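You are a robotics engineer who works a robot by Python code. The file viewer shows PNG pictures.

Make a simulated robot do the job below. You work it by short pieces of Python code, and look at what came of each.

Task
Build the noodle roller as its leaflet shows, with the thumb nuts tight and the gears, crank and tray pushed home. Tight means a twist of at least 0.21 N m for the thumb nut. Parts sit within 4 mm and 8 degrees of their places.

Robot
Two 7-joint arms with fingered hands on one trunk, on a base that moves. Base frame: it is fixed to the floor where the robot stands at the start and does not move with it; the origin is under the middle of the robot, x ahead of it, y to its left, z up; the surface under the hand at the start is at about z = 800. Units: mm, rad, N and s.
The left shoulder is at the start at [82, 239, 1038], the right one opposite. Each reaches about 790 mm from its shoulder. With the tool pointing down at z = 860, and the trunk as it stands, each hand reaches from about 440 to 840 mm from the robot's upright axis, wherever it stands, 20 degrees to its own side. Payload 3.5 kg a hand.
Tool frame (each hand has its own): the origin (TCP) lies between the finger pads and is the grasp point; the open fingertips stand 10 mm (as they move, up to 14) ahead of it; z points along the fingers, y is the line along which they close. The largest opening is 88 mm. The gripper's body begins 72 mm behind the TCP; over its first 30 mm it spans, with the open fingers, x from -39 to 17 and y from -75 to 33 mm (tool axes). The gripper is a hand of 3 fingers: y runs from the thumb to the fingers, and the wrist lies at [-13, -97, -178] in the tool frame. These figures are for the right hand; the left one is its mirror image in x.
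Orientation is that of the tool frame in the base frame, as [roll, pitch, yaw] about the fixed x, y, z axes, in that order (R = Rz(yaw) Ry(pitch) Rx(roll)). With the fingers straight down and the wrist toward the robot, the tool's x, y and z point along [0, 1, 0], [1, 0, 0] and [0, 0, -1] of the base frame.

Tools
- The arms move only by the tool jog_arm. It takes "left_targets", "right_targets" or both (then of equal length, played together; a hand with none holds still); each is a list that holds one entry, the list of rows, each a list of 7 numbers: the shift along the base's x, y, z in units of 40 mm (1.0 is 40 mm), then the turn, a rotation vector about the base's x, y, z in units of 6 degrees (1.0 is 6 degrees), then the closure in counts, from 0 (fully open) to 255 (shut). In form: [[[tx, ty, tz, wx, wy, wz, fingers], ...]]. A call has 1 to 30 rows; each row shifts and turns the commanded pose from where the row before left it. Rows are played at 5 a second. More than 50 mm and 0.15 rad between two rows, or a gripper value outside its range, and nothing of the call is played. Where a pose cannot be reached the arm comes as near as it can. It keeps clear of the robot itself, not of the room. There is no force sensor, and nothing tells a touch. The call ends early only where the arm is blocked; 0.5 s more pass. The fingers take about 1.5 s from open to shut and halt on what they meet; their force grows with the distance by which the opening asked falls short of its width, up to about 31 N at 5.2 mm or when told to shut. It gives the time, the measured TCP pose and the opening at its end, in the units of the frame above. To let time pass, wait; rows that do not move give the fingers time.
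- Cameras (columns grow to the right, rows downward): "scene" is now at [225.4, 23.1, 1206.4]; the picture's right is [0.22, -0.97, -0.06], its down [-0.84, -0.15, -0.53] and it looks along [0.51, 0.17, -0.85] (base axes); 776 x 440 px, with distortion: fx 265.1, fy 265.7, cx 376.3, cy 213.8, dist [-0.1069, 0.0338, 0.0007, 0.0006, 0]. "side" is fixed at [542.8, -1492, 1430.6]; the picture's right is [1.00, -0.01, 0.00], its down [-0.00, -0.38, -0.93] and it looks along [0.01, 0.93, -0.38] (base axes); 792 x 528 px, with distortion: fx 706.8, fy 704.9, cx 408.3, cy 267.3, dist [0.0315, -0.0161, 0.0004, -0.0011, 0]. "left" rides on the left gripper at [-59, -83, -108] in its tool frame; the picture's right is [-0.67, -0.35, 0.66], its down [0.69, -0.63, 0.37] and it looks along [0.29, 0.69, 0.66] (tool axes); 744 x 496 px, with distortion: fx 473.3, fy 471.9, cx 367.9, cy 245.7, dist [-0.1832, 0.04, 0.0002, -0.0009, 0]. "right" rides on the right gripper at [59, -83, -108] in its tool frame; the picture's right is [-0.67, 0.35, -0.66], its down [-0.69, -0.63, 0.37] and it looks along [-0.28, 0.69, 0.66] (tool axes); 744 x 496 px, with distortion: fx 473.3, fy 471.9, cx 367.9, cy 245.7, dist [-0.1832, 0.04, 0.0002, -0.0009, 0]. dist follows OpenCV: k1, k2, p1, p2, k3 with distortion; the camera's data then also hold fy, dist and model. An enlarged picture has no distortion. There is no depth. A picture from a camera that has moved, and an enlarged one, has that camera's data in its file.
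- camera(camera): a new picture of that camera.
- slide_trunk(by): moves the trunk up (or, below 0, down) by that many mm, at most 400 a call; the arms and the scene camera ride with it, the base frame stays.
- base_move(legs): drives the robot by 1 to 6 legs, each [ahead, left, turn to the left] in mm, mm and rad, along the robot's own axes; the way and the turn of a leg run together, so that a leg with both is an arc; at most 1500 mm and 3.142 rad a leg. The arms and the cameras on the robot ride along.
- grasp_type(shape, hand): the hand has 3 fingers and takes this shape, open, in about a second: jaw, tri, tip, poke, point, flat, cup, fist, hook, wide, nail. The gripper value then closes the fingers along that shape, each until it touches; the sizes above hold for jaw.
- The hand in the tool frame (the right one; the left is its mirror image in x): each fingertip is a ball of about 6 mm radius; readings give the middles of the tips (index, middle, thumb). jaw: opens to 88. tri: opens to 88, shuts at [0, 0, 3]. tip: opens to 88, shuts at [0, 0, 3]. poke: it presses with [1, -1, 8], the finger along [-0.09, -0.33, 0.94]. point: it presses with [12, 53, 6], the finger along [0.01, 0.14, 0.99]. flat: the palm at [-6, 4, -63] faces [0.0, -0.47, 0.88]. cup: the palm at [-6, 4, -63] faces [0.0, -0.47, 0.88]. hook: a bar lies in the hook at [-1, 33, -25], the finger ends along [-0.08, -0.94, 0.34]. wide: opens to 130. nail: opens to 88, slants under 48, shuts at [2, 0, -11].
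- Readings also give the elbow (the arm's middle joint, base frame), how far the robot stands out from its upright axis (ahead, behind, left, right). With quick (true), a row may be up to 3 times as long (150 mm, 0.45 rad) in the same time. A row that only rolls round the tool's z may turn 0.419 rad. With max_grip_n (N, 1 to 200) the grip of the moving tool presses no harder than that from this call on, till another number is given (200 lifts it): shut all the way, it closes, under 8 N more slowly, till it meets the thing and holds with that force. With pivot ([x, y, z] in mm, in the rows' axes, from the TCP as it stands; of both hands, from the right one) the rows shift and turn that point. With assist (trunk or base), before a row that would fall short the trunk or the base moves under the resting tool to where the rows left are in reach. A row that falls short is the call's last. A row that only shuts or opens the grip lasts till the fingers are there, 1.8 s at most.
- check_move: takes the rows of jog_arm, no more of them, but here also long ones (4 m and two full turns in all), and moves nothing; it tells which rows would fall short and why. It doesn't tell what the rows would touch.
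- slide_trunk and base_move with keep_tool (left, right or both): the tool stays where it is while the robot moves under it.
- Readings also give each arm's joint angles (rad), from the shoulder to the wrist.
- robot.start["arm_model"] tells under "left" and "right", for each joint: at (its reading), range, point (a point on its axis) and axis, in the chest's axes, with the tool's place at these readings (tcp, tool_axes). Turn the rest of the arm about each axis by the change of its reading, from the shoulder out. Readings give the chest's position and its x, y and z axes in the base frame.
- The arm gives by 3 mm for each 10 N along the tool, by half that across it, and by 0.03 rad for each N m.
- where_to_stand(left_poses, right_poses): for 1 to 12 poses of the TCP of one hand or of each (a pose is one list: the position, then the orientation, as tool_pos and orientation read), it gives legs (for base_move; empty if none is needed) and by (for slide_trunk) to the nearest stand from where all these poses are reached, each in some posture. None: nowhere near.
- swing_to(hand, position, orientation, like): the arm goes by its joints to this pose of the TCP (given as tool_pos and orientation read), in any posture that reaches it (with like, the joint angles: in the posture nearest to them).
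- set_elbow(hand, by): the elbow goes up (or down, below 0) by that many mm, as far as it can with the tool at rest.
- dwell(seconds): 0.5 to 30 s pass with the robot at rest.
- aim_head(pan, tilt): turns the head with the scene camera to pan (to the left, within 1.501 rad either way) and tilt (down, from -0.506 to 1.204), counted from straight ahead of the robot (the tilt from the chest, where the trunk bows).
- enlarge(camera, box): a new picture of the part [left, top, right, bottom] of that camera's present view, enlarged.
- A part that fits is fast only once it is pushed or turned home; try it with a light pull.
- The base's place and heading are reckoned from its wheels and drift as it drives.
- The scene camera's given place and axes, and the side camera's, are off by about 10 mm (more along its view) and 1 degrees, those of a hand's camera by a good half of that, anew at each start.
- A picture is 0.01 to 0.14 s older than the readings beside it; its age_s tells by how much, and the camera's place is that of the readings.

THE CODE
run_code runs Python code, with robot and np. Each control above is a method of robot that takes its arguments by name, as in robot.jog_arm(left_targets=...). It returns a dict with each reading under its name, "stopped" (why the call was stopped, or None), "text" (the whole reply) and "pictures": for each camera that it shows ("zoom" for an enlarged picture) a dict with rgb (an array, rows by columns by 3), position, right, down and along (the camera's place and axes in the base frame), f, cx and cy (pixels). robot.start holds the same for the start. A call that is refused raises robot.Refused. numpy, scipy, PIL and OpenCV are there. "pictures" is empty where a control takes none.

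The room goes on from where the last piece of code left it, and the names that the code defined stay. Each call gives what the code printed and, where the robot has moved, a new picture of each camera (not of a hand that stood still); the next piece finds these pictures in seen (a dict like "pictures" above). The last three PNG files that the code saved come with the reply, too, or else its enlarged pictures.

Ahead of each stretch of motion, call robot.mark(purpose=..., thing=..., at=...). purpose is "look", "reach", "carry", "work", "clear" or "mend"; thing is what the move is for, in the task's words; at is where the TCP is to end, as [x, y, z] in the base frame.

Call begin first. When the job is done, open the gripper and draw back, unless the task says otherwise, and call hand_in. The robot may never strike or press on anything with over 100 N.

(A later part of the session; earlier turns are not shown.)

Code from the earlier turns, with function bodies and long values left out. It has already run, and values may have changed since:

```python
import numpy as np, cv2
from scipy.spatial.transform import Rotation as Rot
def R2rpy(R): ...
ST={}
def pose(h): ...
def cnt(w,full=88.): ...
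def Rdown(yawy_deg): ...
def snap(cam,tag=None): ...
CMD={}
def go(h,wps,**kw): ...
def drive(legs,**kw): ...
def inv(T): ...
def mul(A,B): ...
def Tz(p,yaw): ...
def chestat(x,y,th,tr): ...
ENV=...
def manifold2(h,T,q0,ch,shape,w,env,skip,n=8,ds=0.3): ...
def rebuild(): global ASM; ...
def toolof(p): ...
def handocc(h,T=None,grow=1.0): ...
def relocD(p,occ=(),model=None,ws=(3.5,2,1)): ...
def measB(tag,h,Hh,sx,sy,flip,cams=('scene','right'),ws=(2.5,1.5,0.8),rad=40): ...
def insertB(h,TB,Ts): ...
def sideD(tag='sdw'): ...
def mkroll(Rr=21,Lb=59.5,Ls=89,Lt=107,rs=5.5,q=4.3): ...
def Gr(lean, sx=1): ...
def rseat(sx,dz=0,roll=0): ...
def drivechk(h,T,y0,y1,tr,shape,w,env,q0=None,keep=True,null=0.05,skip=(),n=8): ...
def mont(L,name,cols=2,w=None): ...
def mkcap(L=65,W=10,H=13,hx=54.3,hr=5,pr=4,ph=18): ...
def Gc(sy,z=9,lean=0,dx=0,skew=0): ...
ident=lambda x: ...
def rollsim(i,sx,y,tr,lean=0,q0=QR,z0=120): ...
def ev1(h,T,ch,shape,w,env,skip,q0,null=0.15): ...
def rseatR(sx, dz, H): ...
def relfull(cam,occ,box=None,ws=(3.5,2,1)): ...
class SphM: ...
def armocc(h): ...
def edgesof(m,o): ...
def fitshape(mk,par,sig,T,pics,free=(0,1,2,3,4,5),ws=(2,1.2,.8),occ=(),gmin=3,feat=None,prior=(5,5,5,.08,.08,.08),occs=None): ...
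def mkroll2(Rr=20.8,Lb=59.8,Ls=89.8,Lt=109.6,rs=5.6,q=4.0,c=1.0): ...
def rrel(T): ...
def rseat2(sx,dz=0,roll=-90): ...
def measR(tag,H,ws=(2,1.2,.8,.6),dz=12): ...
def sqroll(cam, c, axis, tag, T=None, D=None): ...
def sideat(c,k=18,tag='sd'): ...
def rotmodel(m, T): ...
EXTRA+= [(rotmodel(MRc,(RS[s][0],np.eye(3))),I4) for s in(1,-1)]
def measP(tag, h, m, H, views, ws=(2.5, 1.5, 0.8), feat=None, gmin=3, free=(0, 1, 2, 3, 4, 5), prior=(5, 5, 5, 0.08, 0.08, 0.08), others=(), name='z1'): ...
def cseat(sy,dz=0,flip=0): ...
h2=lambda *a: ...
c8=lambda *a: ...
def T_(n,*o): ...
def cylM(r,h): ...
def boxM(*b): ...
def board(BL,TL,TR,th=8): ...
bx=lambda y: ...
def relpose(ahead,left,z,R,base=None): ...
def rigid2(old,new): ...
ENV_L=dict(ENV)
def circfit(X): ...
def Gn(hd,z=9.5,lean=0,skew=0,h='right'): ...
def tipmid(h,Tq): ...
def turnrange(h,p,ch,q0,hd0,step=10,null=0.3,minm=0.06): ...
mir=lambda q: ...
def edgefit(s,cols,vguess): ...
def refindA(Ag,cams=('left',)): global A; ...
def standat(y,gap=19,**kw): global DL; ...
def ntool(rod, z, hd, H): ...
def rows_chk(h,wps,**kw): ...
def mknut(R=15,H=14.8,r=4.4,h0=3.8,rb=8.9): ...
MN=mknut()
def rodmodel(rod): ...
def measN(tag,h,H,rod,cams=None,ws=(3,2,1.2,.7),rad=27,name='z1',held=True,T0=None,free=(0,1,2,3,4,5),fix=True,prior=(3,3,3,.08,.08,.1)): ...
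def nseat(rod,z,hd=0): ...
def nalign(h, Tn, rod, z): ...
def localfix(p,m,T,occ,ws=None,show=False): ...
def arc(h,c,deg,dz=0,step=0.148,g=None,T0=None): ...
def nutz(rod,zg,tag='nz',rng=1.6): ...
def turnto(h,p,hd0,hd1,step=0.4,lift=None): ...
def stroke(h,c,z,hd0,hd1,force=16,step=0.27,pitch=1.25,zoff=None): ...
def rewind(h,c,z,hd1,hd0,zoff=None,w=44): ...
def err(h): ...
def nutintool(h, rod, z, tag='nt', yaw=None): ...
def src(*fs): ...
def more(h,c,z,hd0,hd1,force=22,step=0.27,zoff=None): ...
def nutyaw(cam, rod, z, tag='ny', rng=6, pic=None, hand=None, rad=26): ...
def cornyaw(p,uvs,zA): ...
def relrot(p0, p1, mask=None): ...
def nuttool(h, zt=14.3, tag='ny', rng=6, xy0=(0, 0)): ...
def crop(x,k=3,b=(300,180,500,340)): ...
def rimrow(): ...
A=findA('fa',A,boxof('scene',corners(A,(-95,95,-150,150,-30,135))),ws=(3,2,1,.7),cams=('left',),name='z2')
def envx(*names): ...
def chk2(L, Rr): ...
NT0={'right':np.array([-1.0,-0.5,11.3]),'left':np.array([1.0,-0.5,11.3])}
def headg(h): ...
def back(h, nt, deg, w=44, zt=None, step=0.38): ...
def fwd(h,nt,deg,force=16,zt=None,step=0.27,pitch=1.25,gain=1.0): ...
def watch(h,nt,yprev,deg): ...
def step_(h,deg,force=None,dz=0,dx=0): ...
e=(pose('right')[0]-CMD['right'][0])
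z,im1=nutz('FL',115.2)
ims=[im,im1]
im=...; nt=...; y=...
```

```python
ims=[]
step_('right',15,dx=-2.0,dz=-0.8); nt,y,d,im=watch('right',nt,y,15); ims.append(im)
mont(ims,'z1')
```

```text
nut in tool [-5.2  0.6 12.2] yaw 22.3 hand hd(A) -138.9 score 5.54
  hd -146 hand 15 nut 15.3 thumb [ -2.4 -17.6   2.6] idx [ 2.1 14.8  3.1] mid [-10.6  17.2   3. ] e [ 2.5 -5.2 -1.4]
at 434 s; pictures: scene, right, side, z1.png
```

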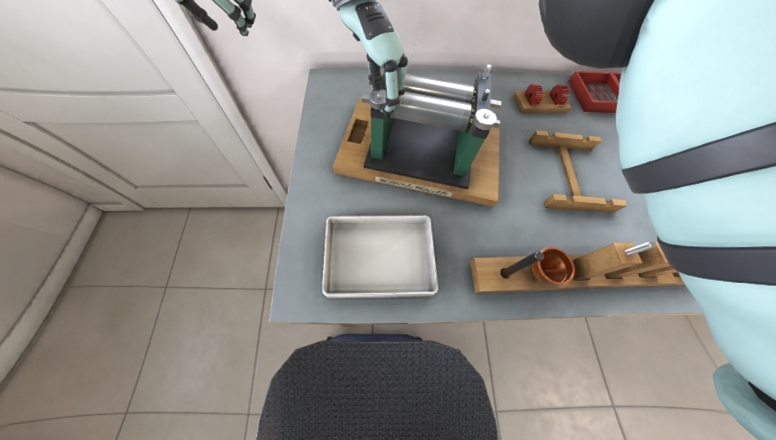

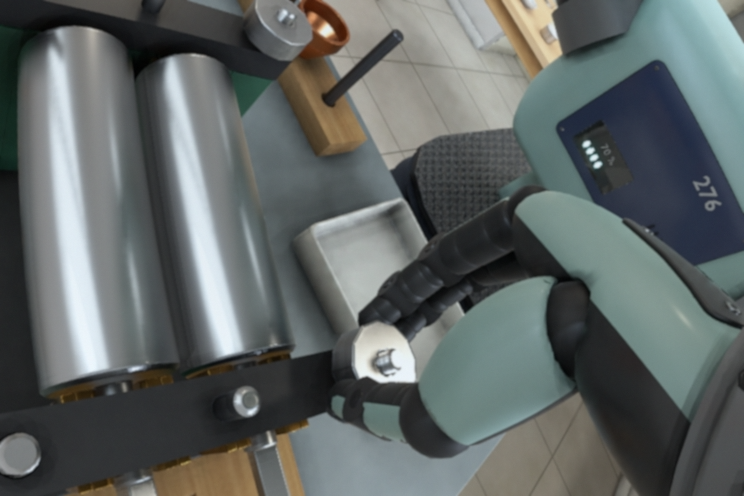

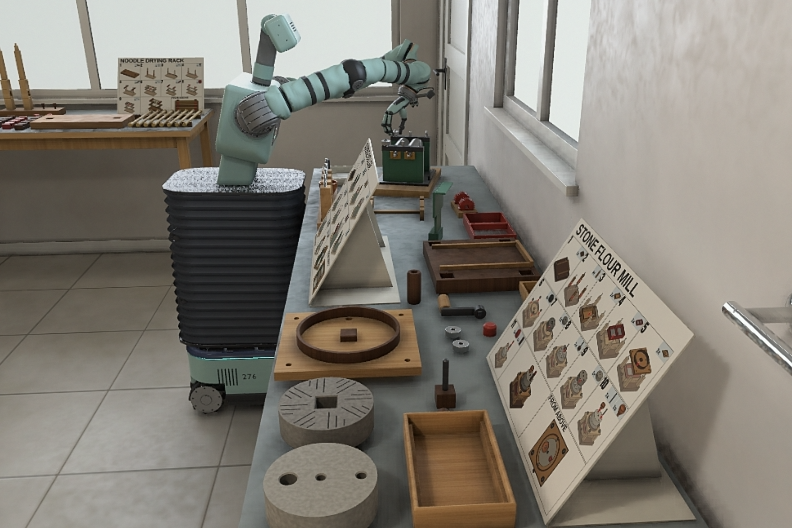

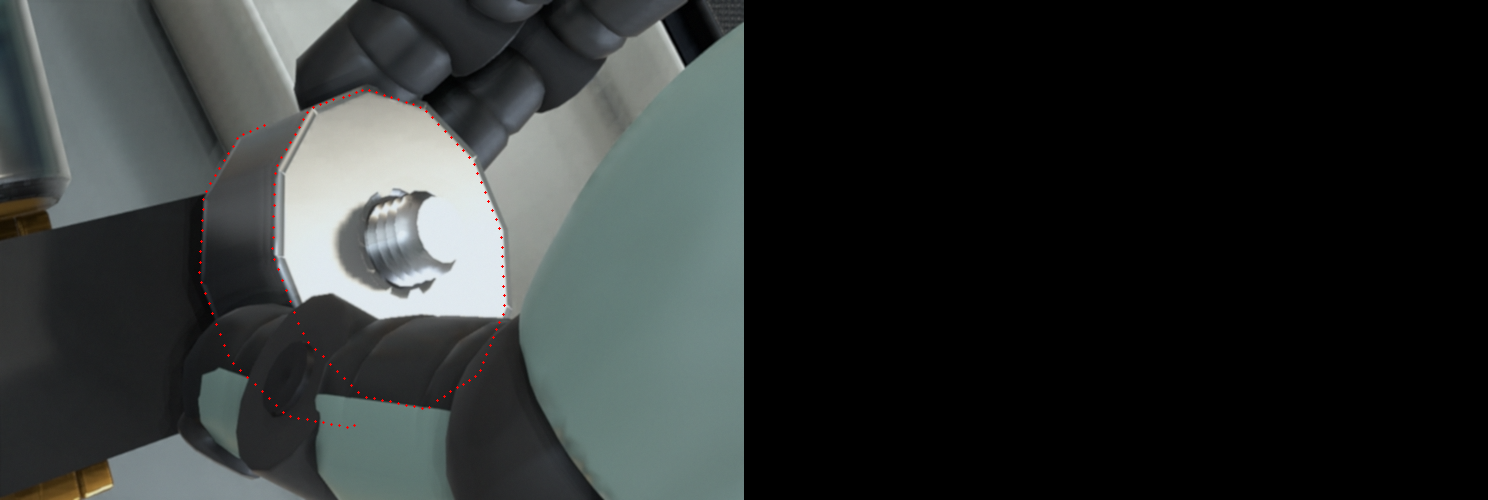

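```python
ims=[]
for k in range(3):
    step_('right',16,dx=0.7,dz=-0.4); nt,y,d,im=watch('right',nt,y,16); ims.append(im)
    if d<9 or nt[0]<-6.5 or nt[2]>13.5 or ST['right_fingertips'][2][0]-nt[0]>4.5: break
z,im1=nutz('FL',115.2); ims.append(im1)
mont(ims,'z1')
```

```text
nut in tool [-6.2 -1.6 10.9] yaw 18.5 hand hd(A) -155.4 score 4.96
  hd -162 hand 16 nut 3.8 thumb [10.4  5.9 -5.5] idx [ 6.8 10.1  1.8] mid [-8.1 15.7  3.2] e [ 0.5 -6.6 -0.5]
   nut z 114.90 gap -0.40
at 435 s; pictures: scene, right, side, z1.png
```

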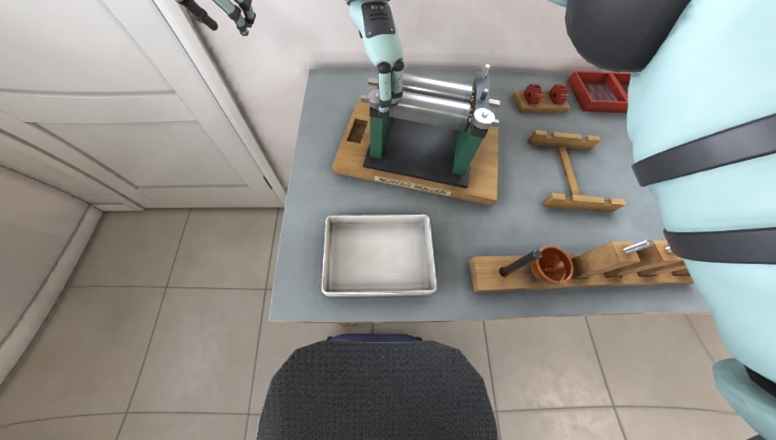

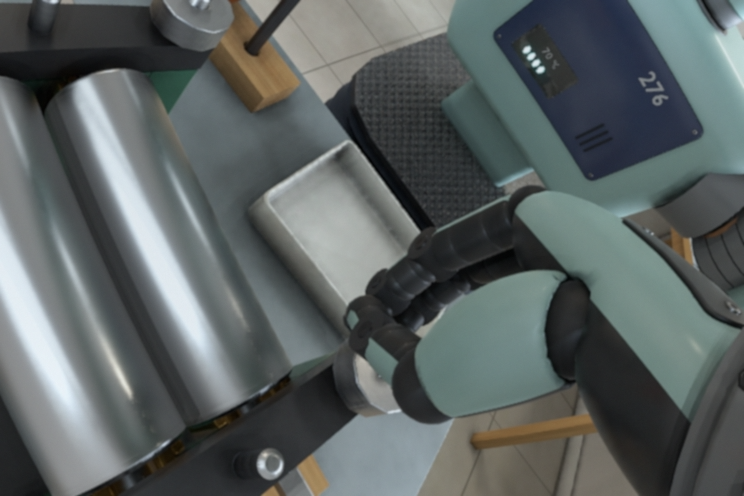

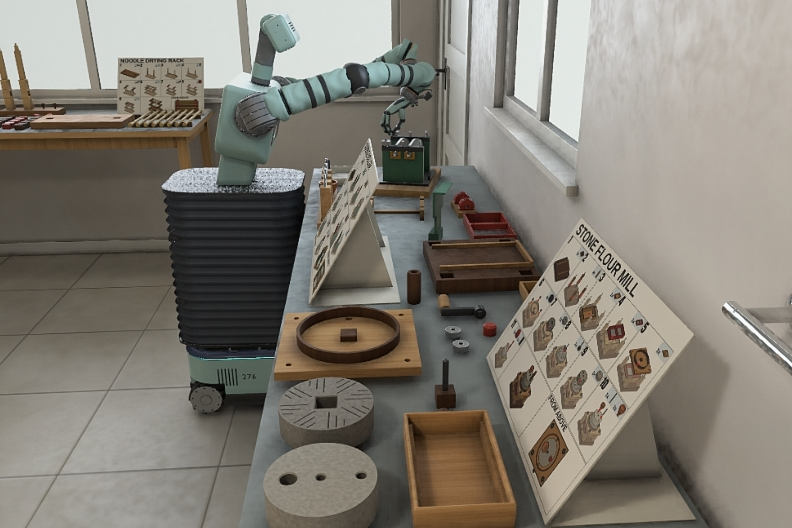

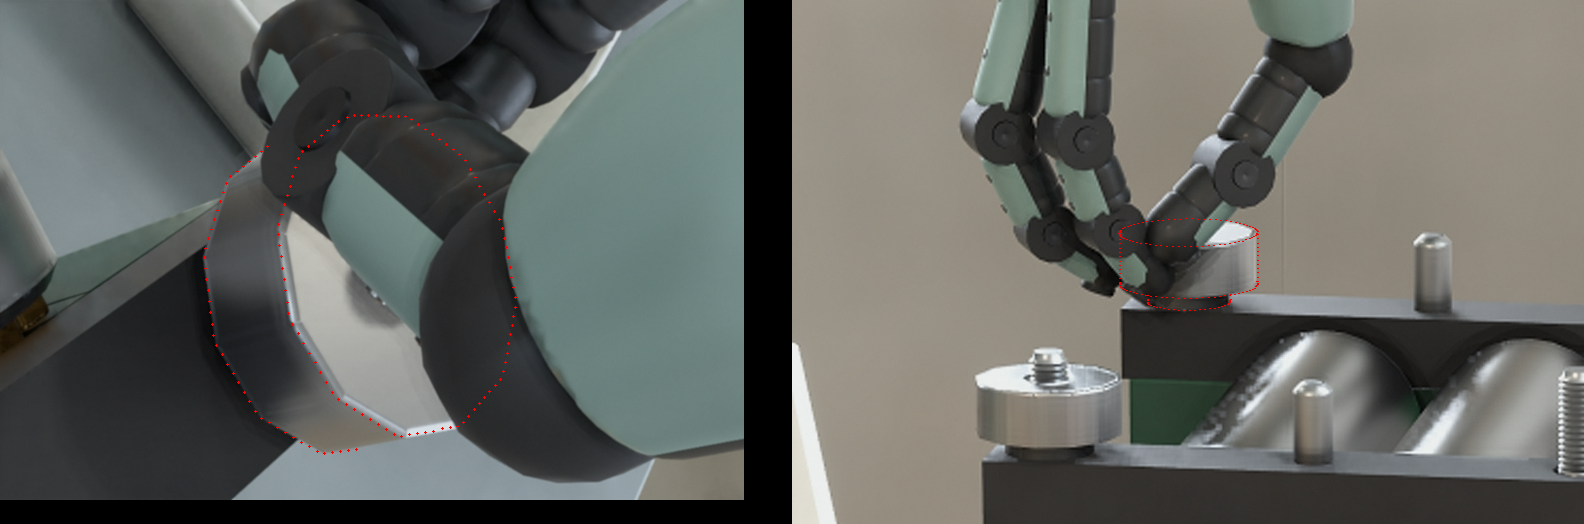

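```python
robot.mark(purpose='mend',thing='thumb nut',at=[float(x) for x in pose('right')[0]])
p,R=CMD['right']; e=pose('right')[0]-p
r=go('right',[dict(p=p+[e[0]*.5,e[1]*.5,5],v=40,g=cnt(20)),dict(p=p+[e[0]*.5,e[1]*.5,14],v=40,g=cnt(44),gnow=True)],max_grip_n=16,quiet=True); err('right')
nt,y,im=nuttool('right',zt=24,xy0=(-4,0),rng=7); z,im1=nutz('FL',115.2); mont([im,im1],'z1')
```

```text
t 436.9 meas-cmd [ 0.6 -0.8 -2.7] [ 0.1  -0.12 -0.42] tips [[5.8, 27.9, 4.0], [-8.7, 27.4, 2.2], [0.5, -29.3, 3.4]] q [ 2.23  0.33 -1.88  0.78 -1.6   2.64 -0.46]
   nut in tool [-3.6 -0.1 24.1] yaw 20.3 hand hd(A) -155.4 score 6.48
   nut z 115.00 gap -0.30
at 437 s; pictures: scene, right, left, side, z1.png
```

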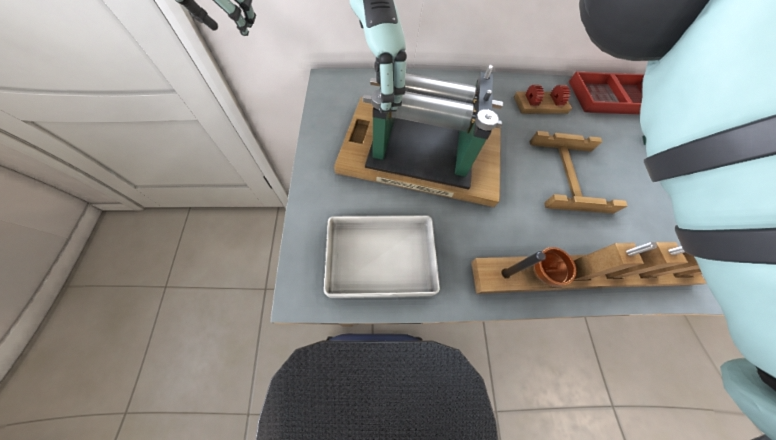

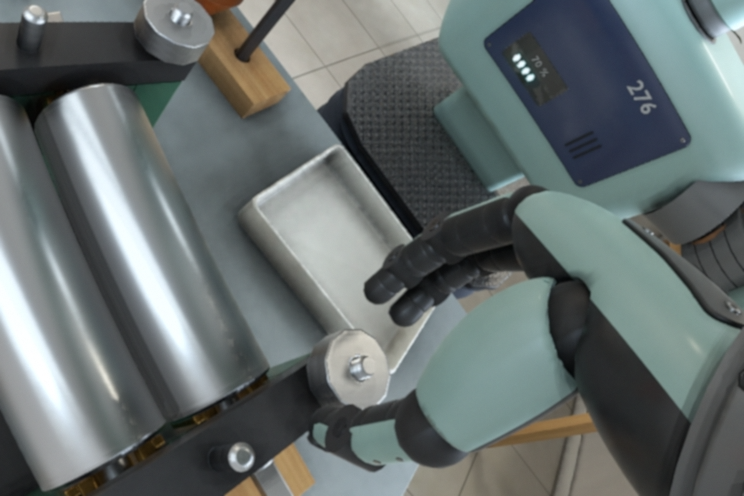

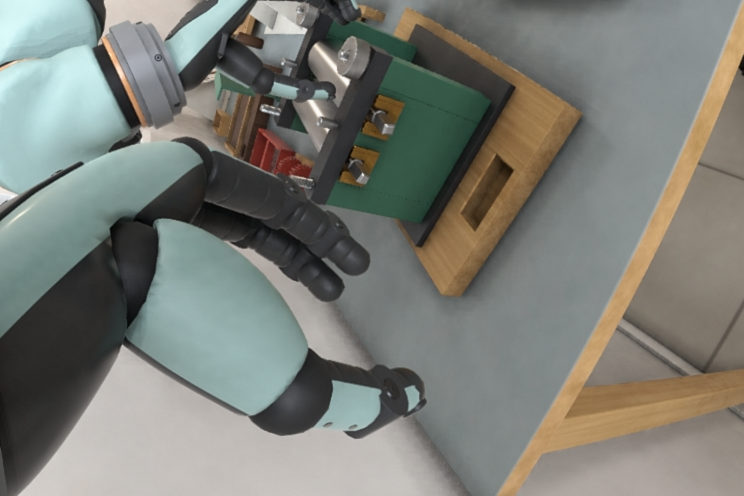

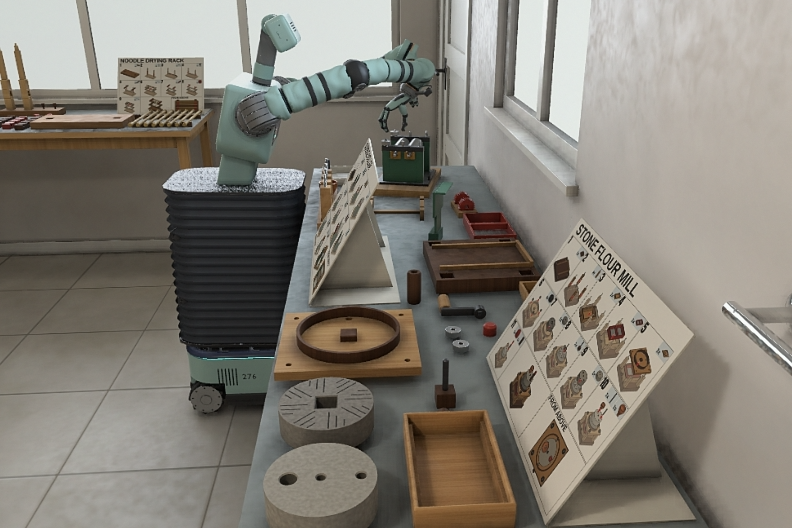

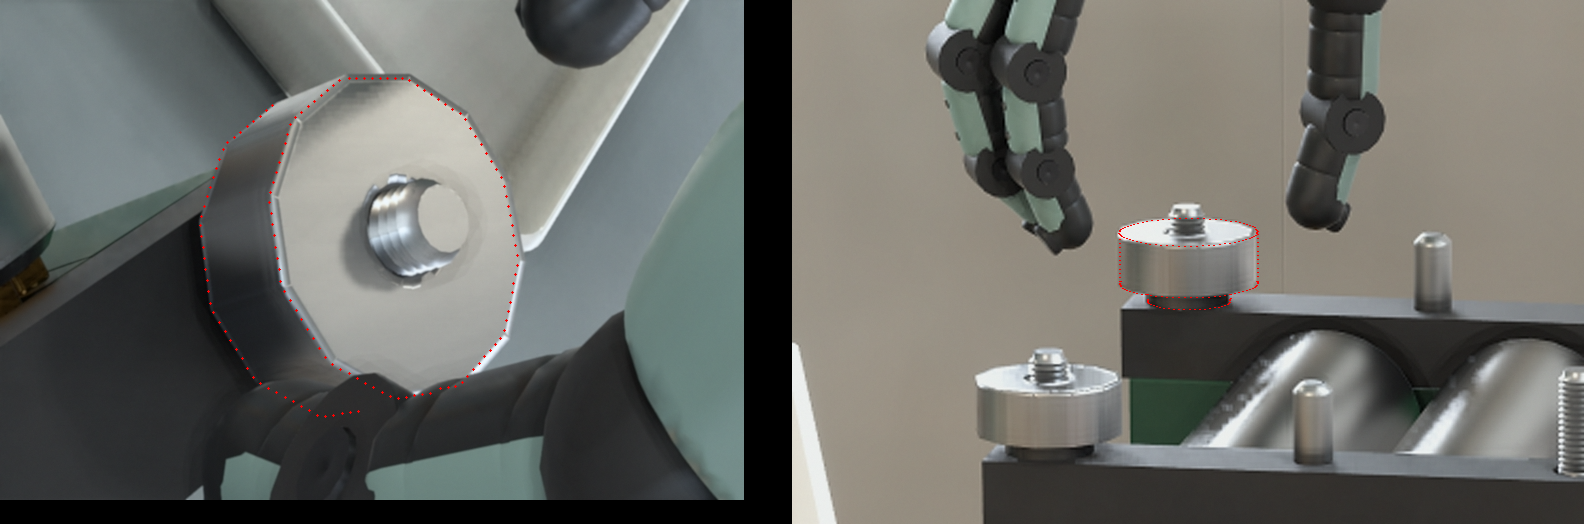

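```python
robot.mark(purpose='work',thing='thumb nut',at=[float(x) for x in pose('right')[0]-[0,0,14]])
p,R=CMD['right']; cN=p+R@nt; R1=Rdown(headg('right')-24); t=np.array([0,-0.5,9.8])
r=go('right',[dict(p=cN-R1@t+[0,0,5],R=Rdown(headg('right')-16),w=.14,v=10),dict(p=cN-R1@t,R=R1,w=.14,v=10)],quiet=True); err('right')
nt,y,im=nuttool('right',zt=10,rng=5); z,im1=nutz('FL',115.2); mont([im,im1],'z1')
```

```text
t 438.2 meas-cmd [-0.6  0.4 -2.5] [ 0.    0.03 -0.37] tips [[5.8, 27.9, 4.0], [-8.7, 27.4, 2.2], [0.5, -29.3, 3.4]] q [ 2.07  0.48 -1.56  0.94 -1.48  2.3   0.3 ]
   nut in tool [ 0.5 -1.9  8.2] yaw 20.6 hand hd(A) -179.3 score 7.74
   nut z 115.00 gap -0.30
at 438 s; pictures: scene, right, side, z1.png
```

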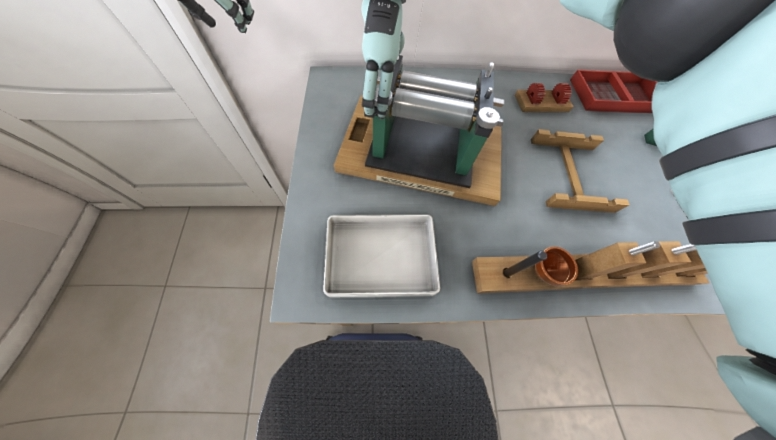

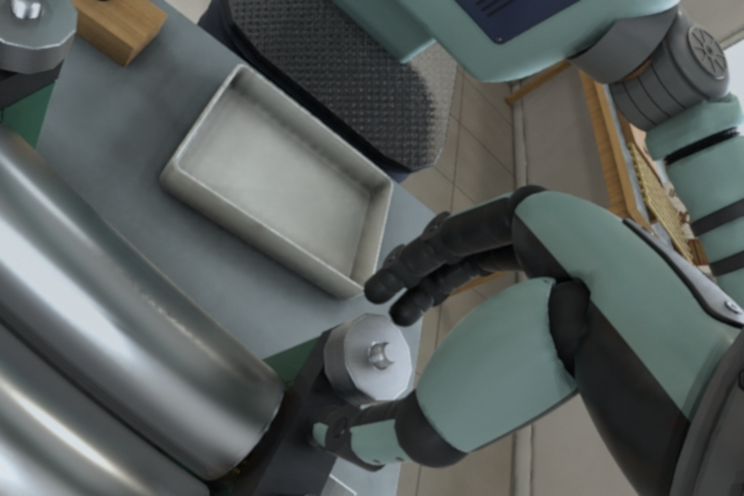

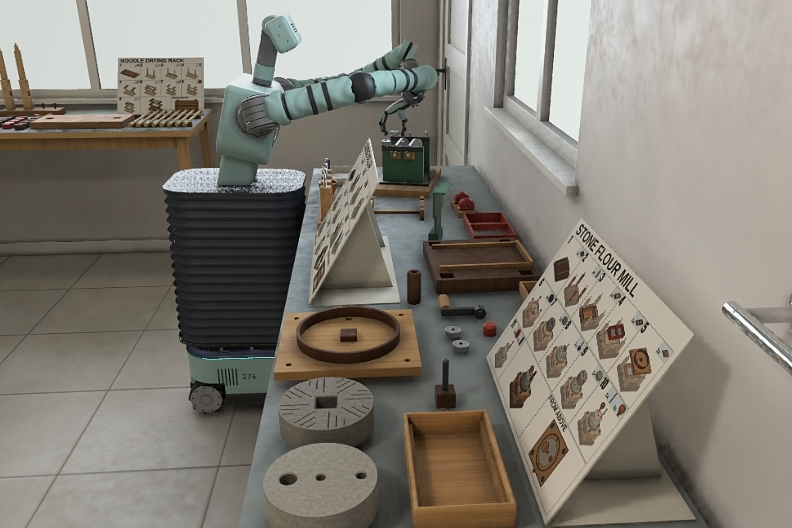

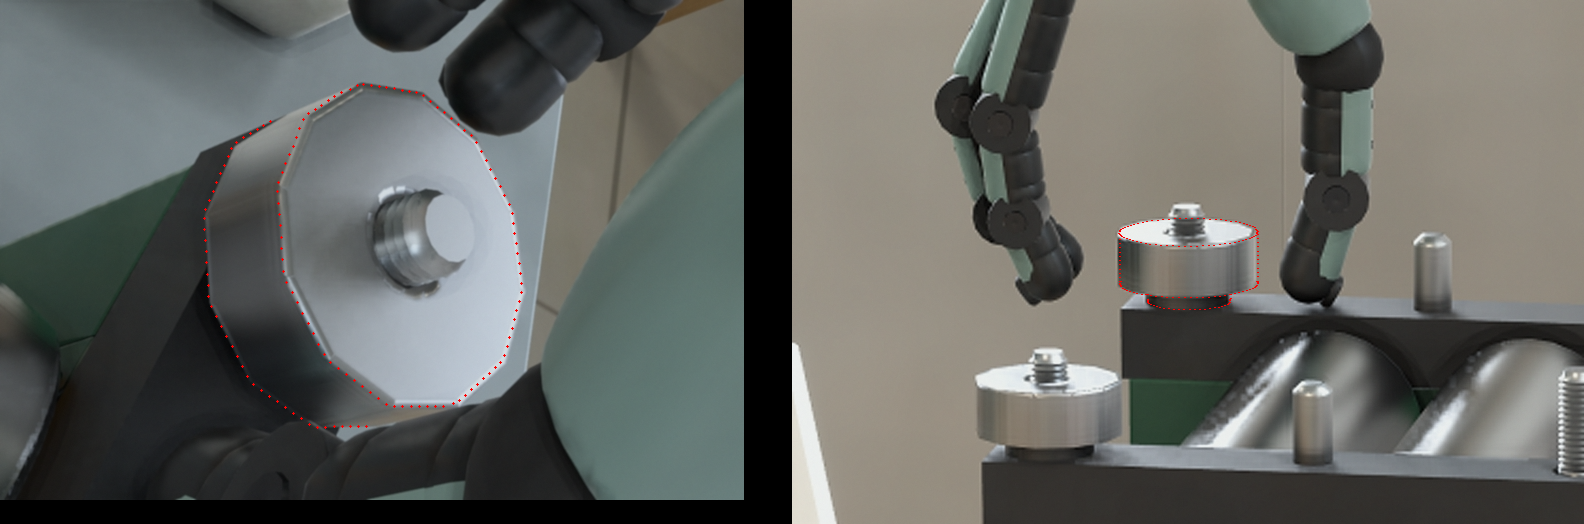

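```python
p,R=CMD['right']; LOG=[]
def logit(tag): LOG.append((tag,snap('right','lg'),CMD['right'],pose('right'),np.array(ST['right_joint angles']))); err('right')
logit('open')
r=go('right',[dict(p=p+R@np.array([0,-1.0,-1.0]),v=10,g=255,gnow=True)],max_grip_n=200,quiet=True); logit('grip'); nt,y,im=nuttool('right',zt=9.5,rng=4); ims=[im]
for k in range(3):
    step_('right',8); logit('s%d'%k); nt,y,d,im=watch('right',nt,y,8); ims.append(im)
    if abs(nt[0])>4 or abs(ST['right_fingertips'][2][0]-nt[0])>5: break
mont(ims,'z1')
```

```text
t 438.2 meas-cmd [-0.6  0.4 -2.5] [ 0.    0.03 -0.37] tips [[5.8, 27.9, 4.0], [-8.7, 27.4, 2.2], [0.5, -29.3, 3.4]] q [ 2.07  0.48 -1.56  0.94 -1.48  2.3   0.3 ]
   t 439.7 meas-cmd [-0.6  0.4 -2.1] [ 0.12  0.02 -0.37] tips [[5.9, 15.5, 4.3], [-9.3, 16.8, 4.0], [-0.6, -20.0, 1.2]] q [ 2.08  0.47 -1.57  0.92 -1.48  2.32  0.29]
   nut in tool [ 1.1 -1.3 10.1] yaw 19.9 hand hd(A) -179.4 score 6.38
   t 440.4 meas-cmd [-0.4 -2.1 -2.3] [-0.14  0.13  0.07] tips [[6.0, 12.6, 4.6], [-10.1, 16.4, 3.3], [-5.6, -17.4, 2.4]] q [ 2.04  0.52 -1.5   0.98 -1.44  2.21  0.51]
   nut in tool [-2.3 -0.4  9.6] yaw 18.8 hand hd(A) 173.0 score 5.94
  hd 166 hand 8 nut 1.0 thumb [ -5.6 -17.4   2.4] idx [ 6.  12.6  4.6] mid [-10.1  16.4   3.3] e [-0.4 -2.1 -2.3]
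   t 441.1 meas-cmd [-0.4 -2.4 -2.6] [-0.02  0.11  0.27] tips [[6.4, 13.8, 2.3], [-9.4, 17.2, 3.9], [-6.8, -18.0, 2.0]] q [ 2.    0.57 -1.44  1.06 -1.4   2.09  0.73]
   nut in tool [-2.8  0.3 10.5] yaw 15.8 hand hd(A) 165.3 score 5.82
  hd 158 hand 8 nut 3.1 thumb [ -6.8 -18.    2. ] idx [ 6.4 13.8  2.3] mid [-9.4 17.2  3.9] e [-0.4 -2.4 -2.6]
   t 442.0 meas-cmd [-7.5 -1.4 -1.9] [-0.07  0.34  0.08] tips [[5.5, 8.6, 2.2], [-9.9, 12.1, 2.4], [12.0, 8.0, -8.7]] q [ 1.96  0.62 -1.38  1.14 -1.36  1.96  0.95]
   nut in tool [-4.4 -5.  10.5] yaw 12.5 hand hd(A) 157.0 score 4.94
  hd 150 hand 8 nut 3.2 thumb [12.   8.  -8.7] idx [5.5 8.6 2.2] mid [-9.9 12.1  2.4] e [-7.5 -1.4 -1.9]
at 442 s; pictures: scene, right, side, z1.png
```

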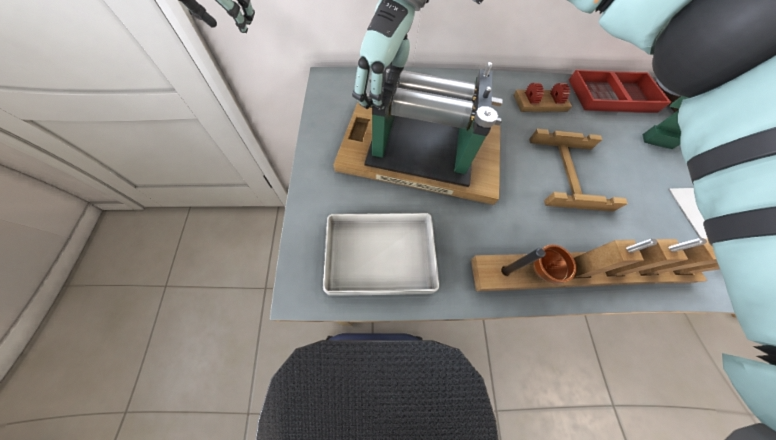

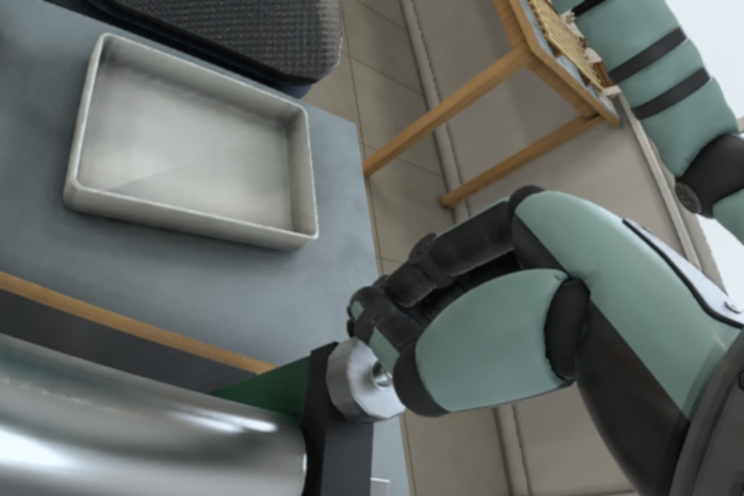

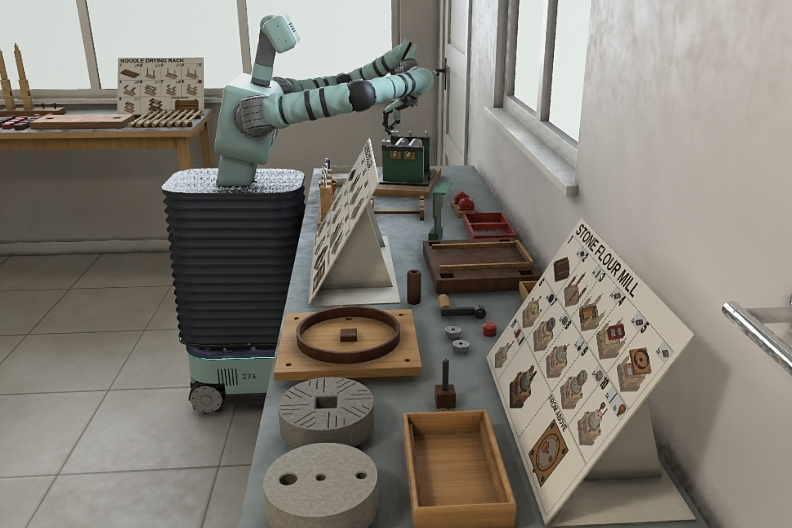

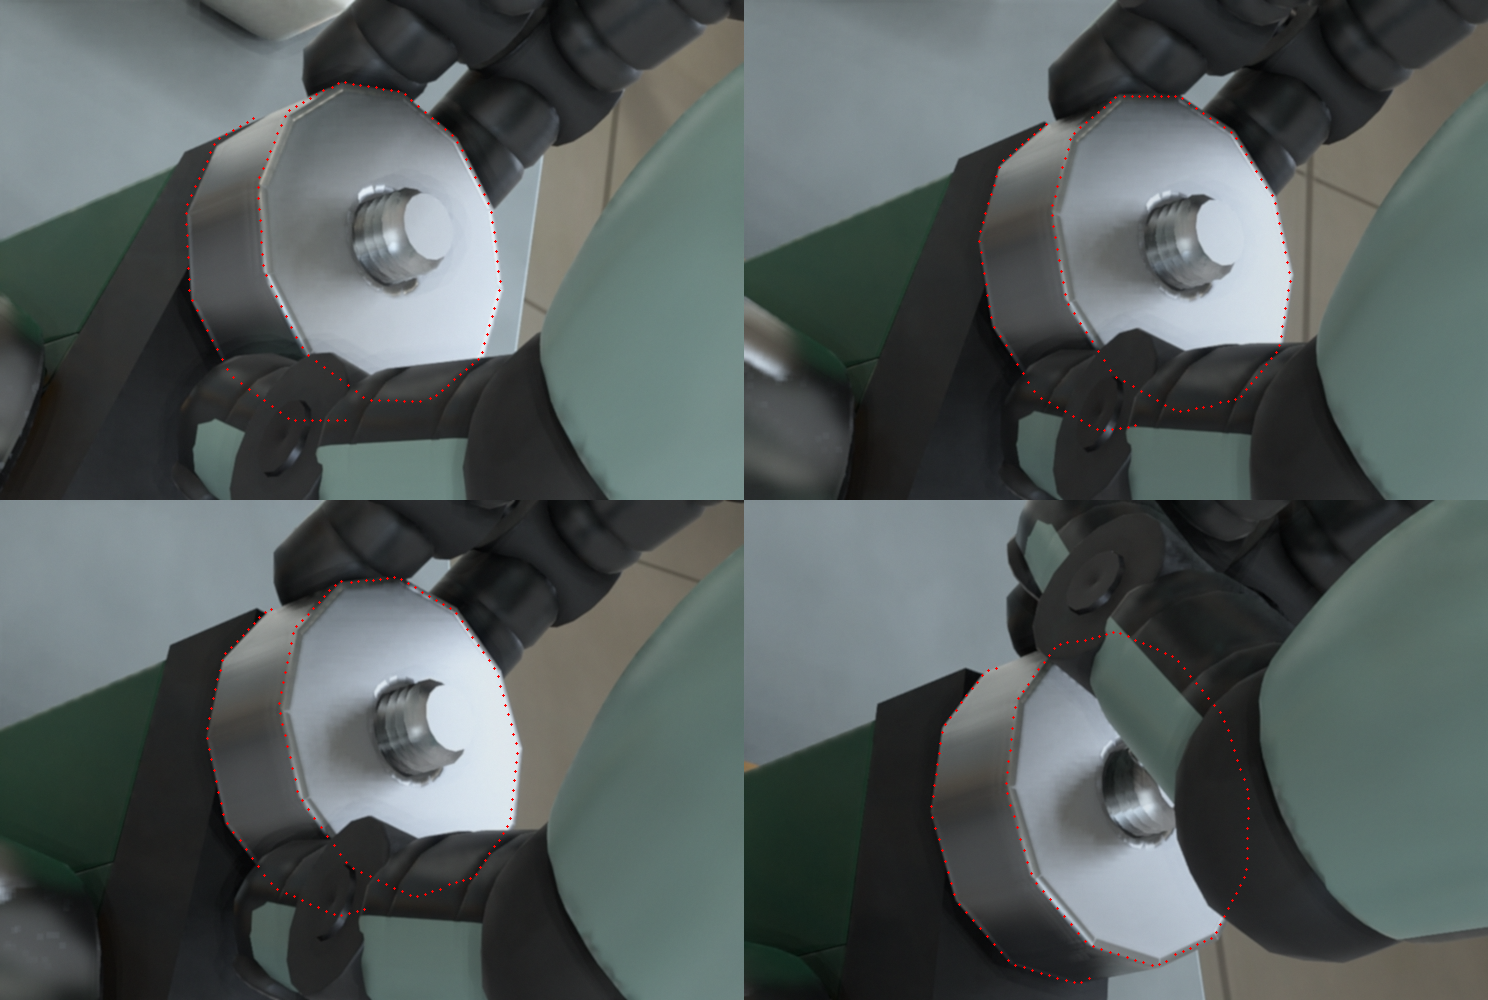

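```python
robot.mark(purpose='clear',thing='thumb nut',at=[float(x) for x in pose('right')[0]+[0,0,45]])
p,R=CMD['right']; e=pose('right')[0]-p
r=go('right',[dict(p=p+[e[0]*.6,e[1]*.6,6],v=40,g=cnt(20)),dict(p=p+[e[0]*.6,e[1]*.6,16],v=40,g=cnt(40)),dict(p=p+[0,0,40],v=24,g=cnt(42))],max_grip_n=16,quiet=True); logit('free')
nt,y,im=nuttool('right',zt=50,xy0=(0,0),rng=7); z,im1=nutz('FL',115.2); mont([im,im1],'z1')
for tag,f,C,Tm,q in LOG:
    Tq=toolof(f); Do=relocD(f,[handocc('right',Tq)],ws=(7,4,2,1,.7)); Tt=mul(Do,Tq); print(tag,'cam-cmd',np.degrees(Rot.from_matrix(Tt[1]@C[1].T).as_rotvec()).round(2),'read-cmd',np.degrees(Rot.from_matrix(Tm[1]@C[1].T).as_rotvec()).round(2))
```

```text
t 443.6 meas-cmd [-0.3 -0.7 -4. ] [ 0.17  0.07 -0.38] tips [[5.1, 27.2, 3.8], [-10.0, 27.1, 3.4], [-0.3, -27.0, 3.0]] q [ 2.04  0.63 -1.38  1.09 -1.36  2.04  0.92]
   nut in tool [-0.3  1.2 49.4] yaw 12.8 hand hd(A) 156.7 score 7.24
   nut z 115.00 gap -0.30
open cam-cmd [ 0.99  1.08 -0.57] read-cmd [ 0.    0.03 -0.37]
grip cam-cmd [ 0.91  0.95 -0.48] read-cmd [ 0.12  0.02 -0.37]
s0 cam-cmd [ 0.21 -0.58 -0.1 ] read-cmd [-0.14  0.13  0.07]
s1 cam-cmd [2.48 2.07 2.54] read-cmd [-0.02  0.11  0.27]
s2 cam-cmd [-1.07  0.21  0.35] read-cmd [-0.07  0.34  0.08]
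free cam-cmd [-0.46 -0.23 -0.21] read-cmd [ 0.17  0.07 -0.38]
at 444 s; pictures: scene, right, side, z1.png
```

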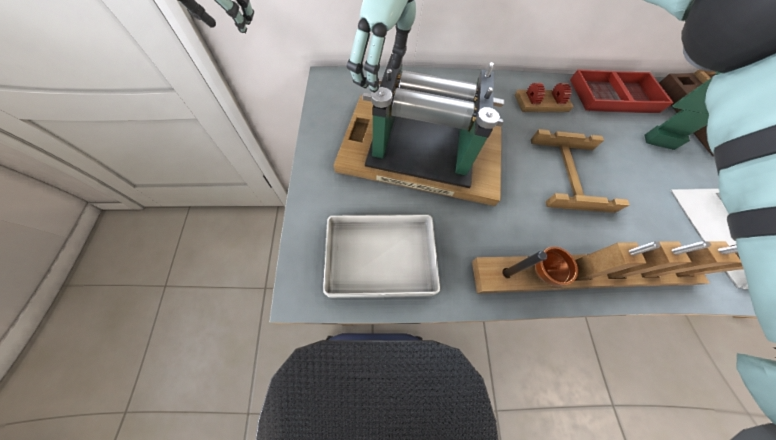

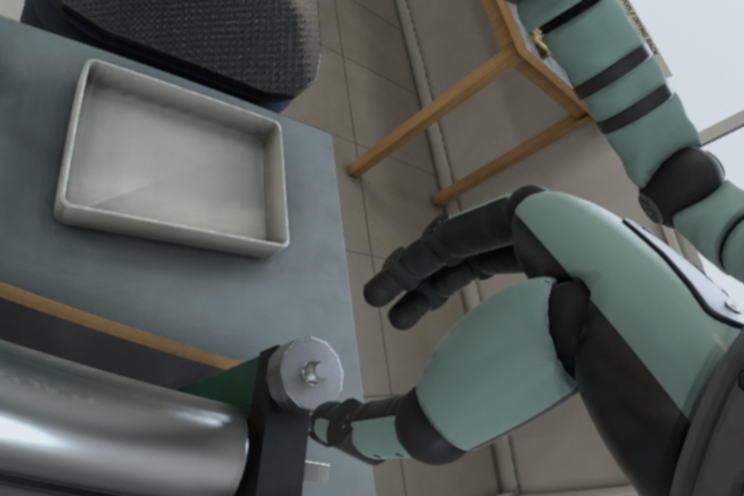

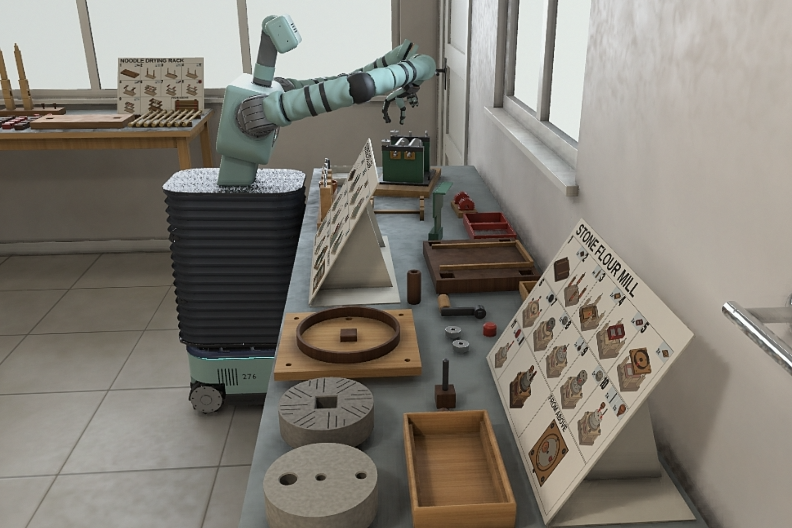

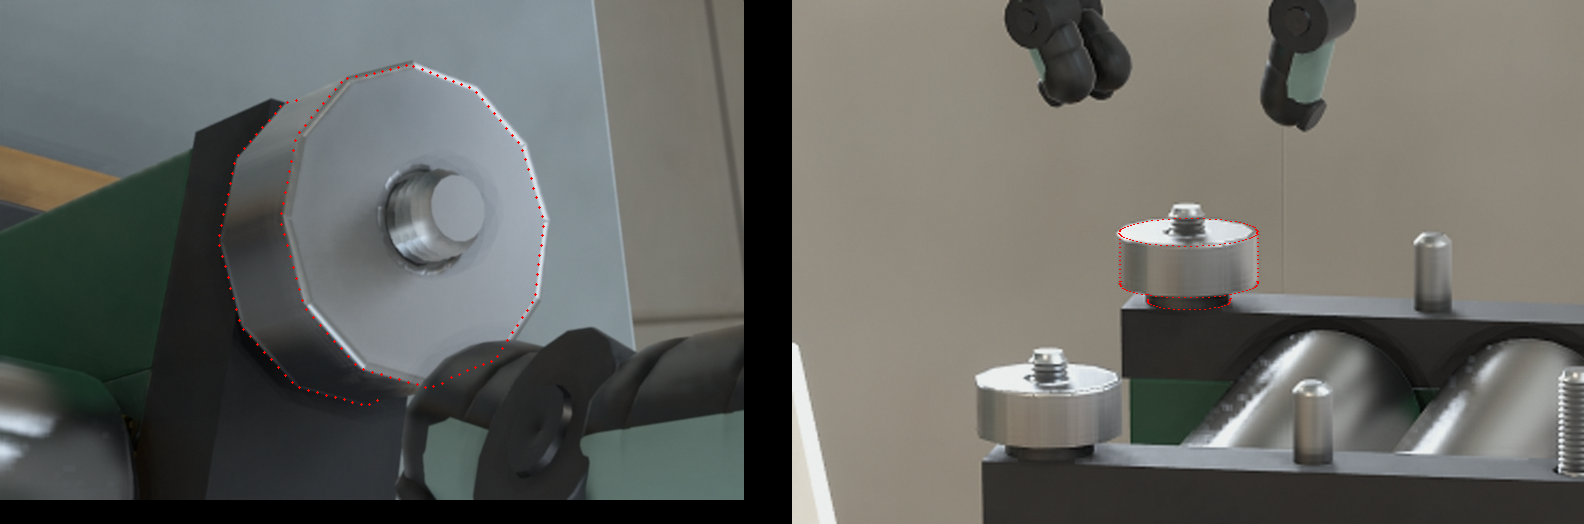

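```python
am=robot.start['arm_model']['right']; print({k:type(v) for k,v in am.items()} if isinstance(am,dict) else type(am))
J=am['joints'] if isinstance(am,dict) and 'joints' in am else None
tcp=np.array(am['tcp']); ax=np.array(am['tool_axes']); print(tcp,ax)
for j in J[3:]:
    print(j['range'],'point',(ax@(np.array(j['point'])-tcp)).round(1),'axis',(ax@np.array(j['axis'])).round(3))
for tag,f,C,Tm,q in LOG: print(tag,q,(Tm[1].T@(Tm[0]-C[0])).round(1),np.degrees(Tm[1].T@Rot.from_matrix(Tm[1]@C[1].T).as_rotvec()).round(2))
```

```text
{'at': <class 'list'>, 'range': <class 'list'>, 'point': <class 'list'>, 'axis': <class 'list'>, 'slides': <class 'list'>, 'tcp': <class 'list'>, 'tool_axes': <class 'list'>}
[396.7   0.   90.8] [[-0.001  1.     0.002]
 [ 0.958  0.     0.286]
 [ 0.286  0.002 -0.958]]
Traceback (most recent call last):
  File "code247", line 4, in <module>
    for j in J[3:]:
             ~^^^^
TypeError: 'NoneType' object is not subscriptable
at 444 s; pictures: none, as the robot has not moved
```

```python
for i in range(3,7): print(i+1,am['range'][i],'point',(ax@(np.array(am['point'][i])-tcp)).round(1),'axis',(ax@np.array(am['axis'][i])).round(3))
p7=ax@(np.array(am['point'][6])-tcp); a7=ax@np.array(am['axis'][6])
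for nm,pt in(('tcp',np.zeros(3)),('tips',np.array([0,0,3.]))): print(nm,'moment arm for Fx,Fy,Fz',np.cross(a7,pt-p7).round(1))
for tag,f,C,Tm,q in LOG: print(tag,q,(Tm[1].T@(Tm[0]-C[0])).round(1),np.degrees(Tm[1].T@Rot.from_matrix(Tm[1]@C[1].T).as_rotvec()).round(2))
```

```text
4 [0.03491, 2.51327] point [-298.2 -104.2 -209.6] axis [ 0.107 -0.538 -0.836]
5 [-2.86234, 2.86234] point [-204.2  -85.4 -209.7] axis [ 0.985 -0.059  0.164]
6 [-2.86234, 2.86234] point [ -12.7  -96.9 -177.9] axis [ 0.342 -0.334  0.878]
7 [-3.00197, 3.00197] point [ -12.7  -63.8 -133.9] axis [0.    0.602 0.799]
tcp moment arm for Fx,Fy,Fz [29.6 10.2 -7.6]
tips moment arm for Fx,Fy,Fz [31.5 10.2 -7.6]
open [ 2.073  0.48  -1.564  0.935 -1.475  2.304  0.305] [-0.4  0.6  2.5] [-0.03 -0.    0.37]
grip [ 2.079  0.473 -1.571  0.92  -1.478  2.316  0.29 ] [-0.4  0.6  2.1] [-0.03 -0.11  0.37]
s0 [ 2.042  0.524 -1.503  0.984 -1.435  2.208  0.51 ] [ 2.1 -0.1  2.3] [-0.09  0.17 -0.07]
s1 [ 2.004  0.574 -1.438  1.056 -1.396  2.086  0.726] [ 2.4 -0.6  2.6] [-0.09  0.06 -0.27]
s2 [ 1.962  0.625 -1.379  1.141 -1.36   1.958  0.953] [5.  5.8 2. ] [-0.26  0.23 -0.08]
free [ 2.037  0.628 -1.379  1.087 -1.358  2.042  0.92 ] [ 0.8 -0.1  4. ] [-0.15 -0.12  0.38]
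at 444 s; pictures: none, as the robot has not moved
```

```python
EXTRA.append((MN,mul(inv(A),nseat('FL',115.0,12.8)))); rebuild(); ENV.pop('nutD'); ENV_L.pop('nutD')
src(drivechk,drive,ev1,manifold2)
for k in('nutA','nutB','redcap','tube','mspin','mleaf','leaflet','crank','hopper','table','mbase','plate'):
    m,T=ENV[k]; print(k,T[0].round(),np.degrees(R2rpy(T[1])).round(1),'| L',ENV_L[k][1][0].round(),np.round(m.boxes,0).tolist() if len(m.boxes)<3 and not isinstance(m.boxes[0] if len(m.boxes) else 0,dict) and all(np.isscalar(b[0]) for b in m.boxes) else len(m.boxes),len(m.cyls))
```

```text
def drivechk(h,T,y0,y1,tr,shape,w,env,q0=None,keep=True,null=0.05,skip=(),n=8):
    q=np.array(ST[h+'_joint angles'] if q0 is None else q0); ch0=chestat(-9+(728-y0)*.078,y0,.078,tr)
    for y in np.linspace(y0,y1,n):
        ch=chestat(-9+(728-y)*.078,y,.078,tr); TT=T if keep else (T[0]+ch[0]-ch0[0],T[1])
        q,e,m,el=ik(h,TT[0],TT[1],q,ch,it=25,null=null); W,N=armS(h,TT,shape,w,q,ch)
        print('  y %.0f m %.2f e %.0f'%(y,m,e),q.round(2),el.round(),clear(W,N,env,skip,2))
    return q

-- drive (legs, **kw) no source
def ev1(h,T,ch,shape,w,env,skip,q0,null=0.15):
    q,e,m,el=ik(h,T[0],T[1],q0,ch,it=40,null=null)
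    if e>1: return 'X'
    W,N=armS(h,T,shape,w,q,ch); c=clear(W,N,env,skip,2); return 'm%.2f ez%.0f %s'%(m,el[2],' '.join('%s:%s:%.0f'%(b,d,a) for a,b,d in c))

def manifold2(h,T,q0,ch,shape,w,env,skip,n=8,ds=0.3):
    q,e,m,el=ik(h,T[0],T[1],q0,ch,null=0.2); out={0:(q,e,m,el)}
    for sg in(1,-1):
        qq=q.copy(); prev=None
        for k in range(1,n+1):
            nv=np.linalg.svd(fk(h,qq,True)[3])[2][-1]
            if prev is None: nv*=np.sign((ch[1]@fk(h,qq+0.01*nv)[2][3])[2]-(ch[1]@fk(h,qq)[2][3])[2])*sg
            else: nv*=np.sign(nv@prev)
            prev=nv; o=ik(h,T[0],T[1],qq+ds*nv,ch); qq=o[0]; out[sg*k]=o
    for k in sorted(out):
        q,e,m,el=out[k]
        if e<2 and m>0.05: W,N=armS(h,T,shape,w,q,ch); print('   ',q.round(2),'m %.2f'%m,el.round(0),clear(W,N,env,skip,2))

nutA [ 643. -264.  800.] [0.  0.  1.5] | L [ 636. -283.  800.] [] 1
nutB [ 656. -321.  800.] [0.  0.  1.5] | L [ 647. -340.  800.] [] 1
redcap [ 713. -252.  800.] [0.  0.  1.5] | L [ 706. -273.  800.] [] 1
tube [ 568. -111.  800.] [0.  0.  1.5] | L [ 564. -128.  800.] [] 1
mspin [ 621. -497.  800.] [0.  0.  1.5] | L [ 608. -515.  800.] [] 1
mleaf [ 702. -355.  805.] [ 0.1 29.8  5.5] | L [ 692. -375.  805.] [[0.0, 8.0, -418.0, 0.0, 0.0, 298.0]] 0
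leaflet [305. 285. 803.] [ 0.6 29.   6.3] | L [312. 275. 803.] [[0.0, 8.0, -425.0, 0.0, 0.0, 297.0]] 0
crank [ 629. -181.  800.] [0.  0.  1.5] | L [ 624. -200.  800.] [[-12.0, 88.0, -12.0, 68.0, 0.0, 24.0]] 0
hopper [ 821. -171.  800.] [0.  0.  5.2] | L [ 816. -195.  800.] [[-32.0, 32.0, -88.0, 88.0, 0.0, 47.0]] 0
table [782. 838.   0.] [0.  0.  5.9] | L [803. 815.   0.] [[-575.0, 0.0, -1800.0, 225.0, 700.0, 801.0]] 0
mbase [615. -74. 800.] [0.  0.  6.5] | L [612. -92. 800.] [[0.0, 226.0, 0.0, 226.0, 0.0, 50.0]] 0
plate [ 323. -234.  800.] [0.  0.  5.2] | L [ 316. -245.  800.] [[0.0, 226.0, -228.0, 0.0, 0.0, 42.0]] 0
at 444 s; pictures: none, as the robot has not moved
```

```python
EL=lambda *n:{k:v for k,v in ENV_L.items() if k not in n+('table','asm')}
qL=np.array(ST['left_joint angles']); qpl=np.array([2.2,1.0,-1.85,1.3,-2.0,1.1,-2.3]); print(qL)
for yo in(-500,-580):
    ch=chestat(bx(yo),yo,.078,16); print('stand',yo,round(bx(yo)))
    for hd in(-60,-30,0,30):
        print('  L',hd,ev1('left',mul(Tz([636,-283,801],0),Gn(hd,10,0,h='left')),ch,'jaw',42,EL('nutA'),(),qL))
    for hd in(-30,0,30):
        print('  R',hd,ev1('right',mul(Tz([647,-340,801],0),Gn(hd,10,0)),ch,'jaw',42,EL('nutB'),(),qpl))
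```

```text
[ 1.473  1.087 -0.571  1.342  2.56  -1.883 -0.66 ]
stand -500 87
  L -60 m0.82 ez964 leaflet:forearm:-50 nutB:itip:7
  L -30 m0.62 ez982 leaflet:forearm:-49 nutB:itip:17
  L 0 m0.53 ez977 leaflet:forearm:-42 redcap:middle:12
  L 30 m0.58 ez982 leaflet:forearm:-42 redcap:itip:20
  R -30 m0.38 ez1101 mleaf:mtip:18 nutA:ttip:22
  R 0 m0.58 ez1126 cap2:middle:18 mleaf:middle:23
  R 30 m0.67 ez1126 cap2:middle:15 nutA:itip:28
stand -580 93
  L -60 m0.83 ez965 leaflet:forearm:-47 nutB:itip:7
  L -30 m0.67 ez995 leaflet:forearm:-31 nutB:itip:17
  L 0 m0.53 ez993 leaflet:forearm:-10 redcap:middle:12
  L 30 m0.54 ez984 leaflet:forearm:-9 redcap:itip:20
  R -30 X
  R 0 m0.27 ez1081 cap2:middle:18 mleaf:middle:23
  R 30 m0.47 ez1097 cap2:middle:15 nutA:itip:28
at 444 s; pictures: none, as the robot has not moved
```

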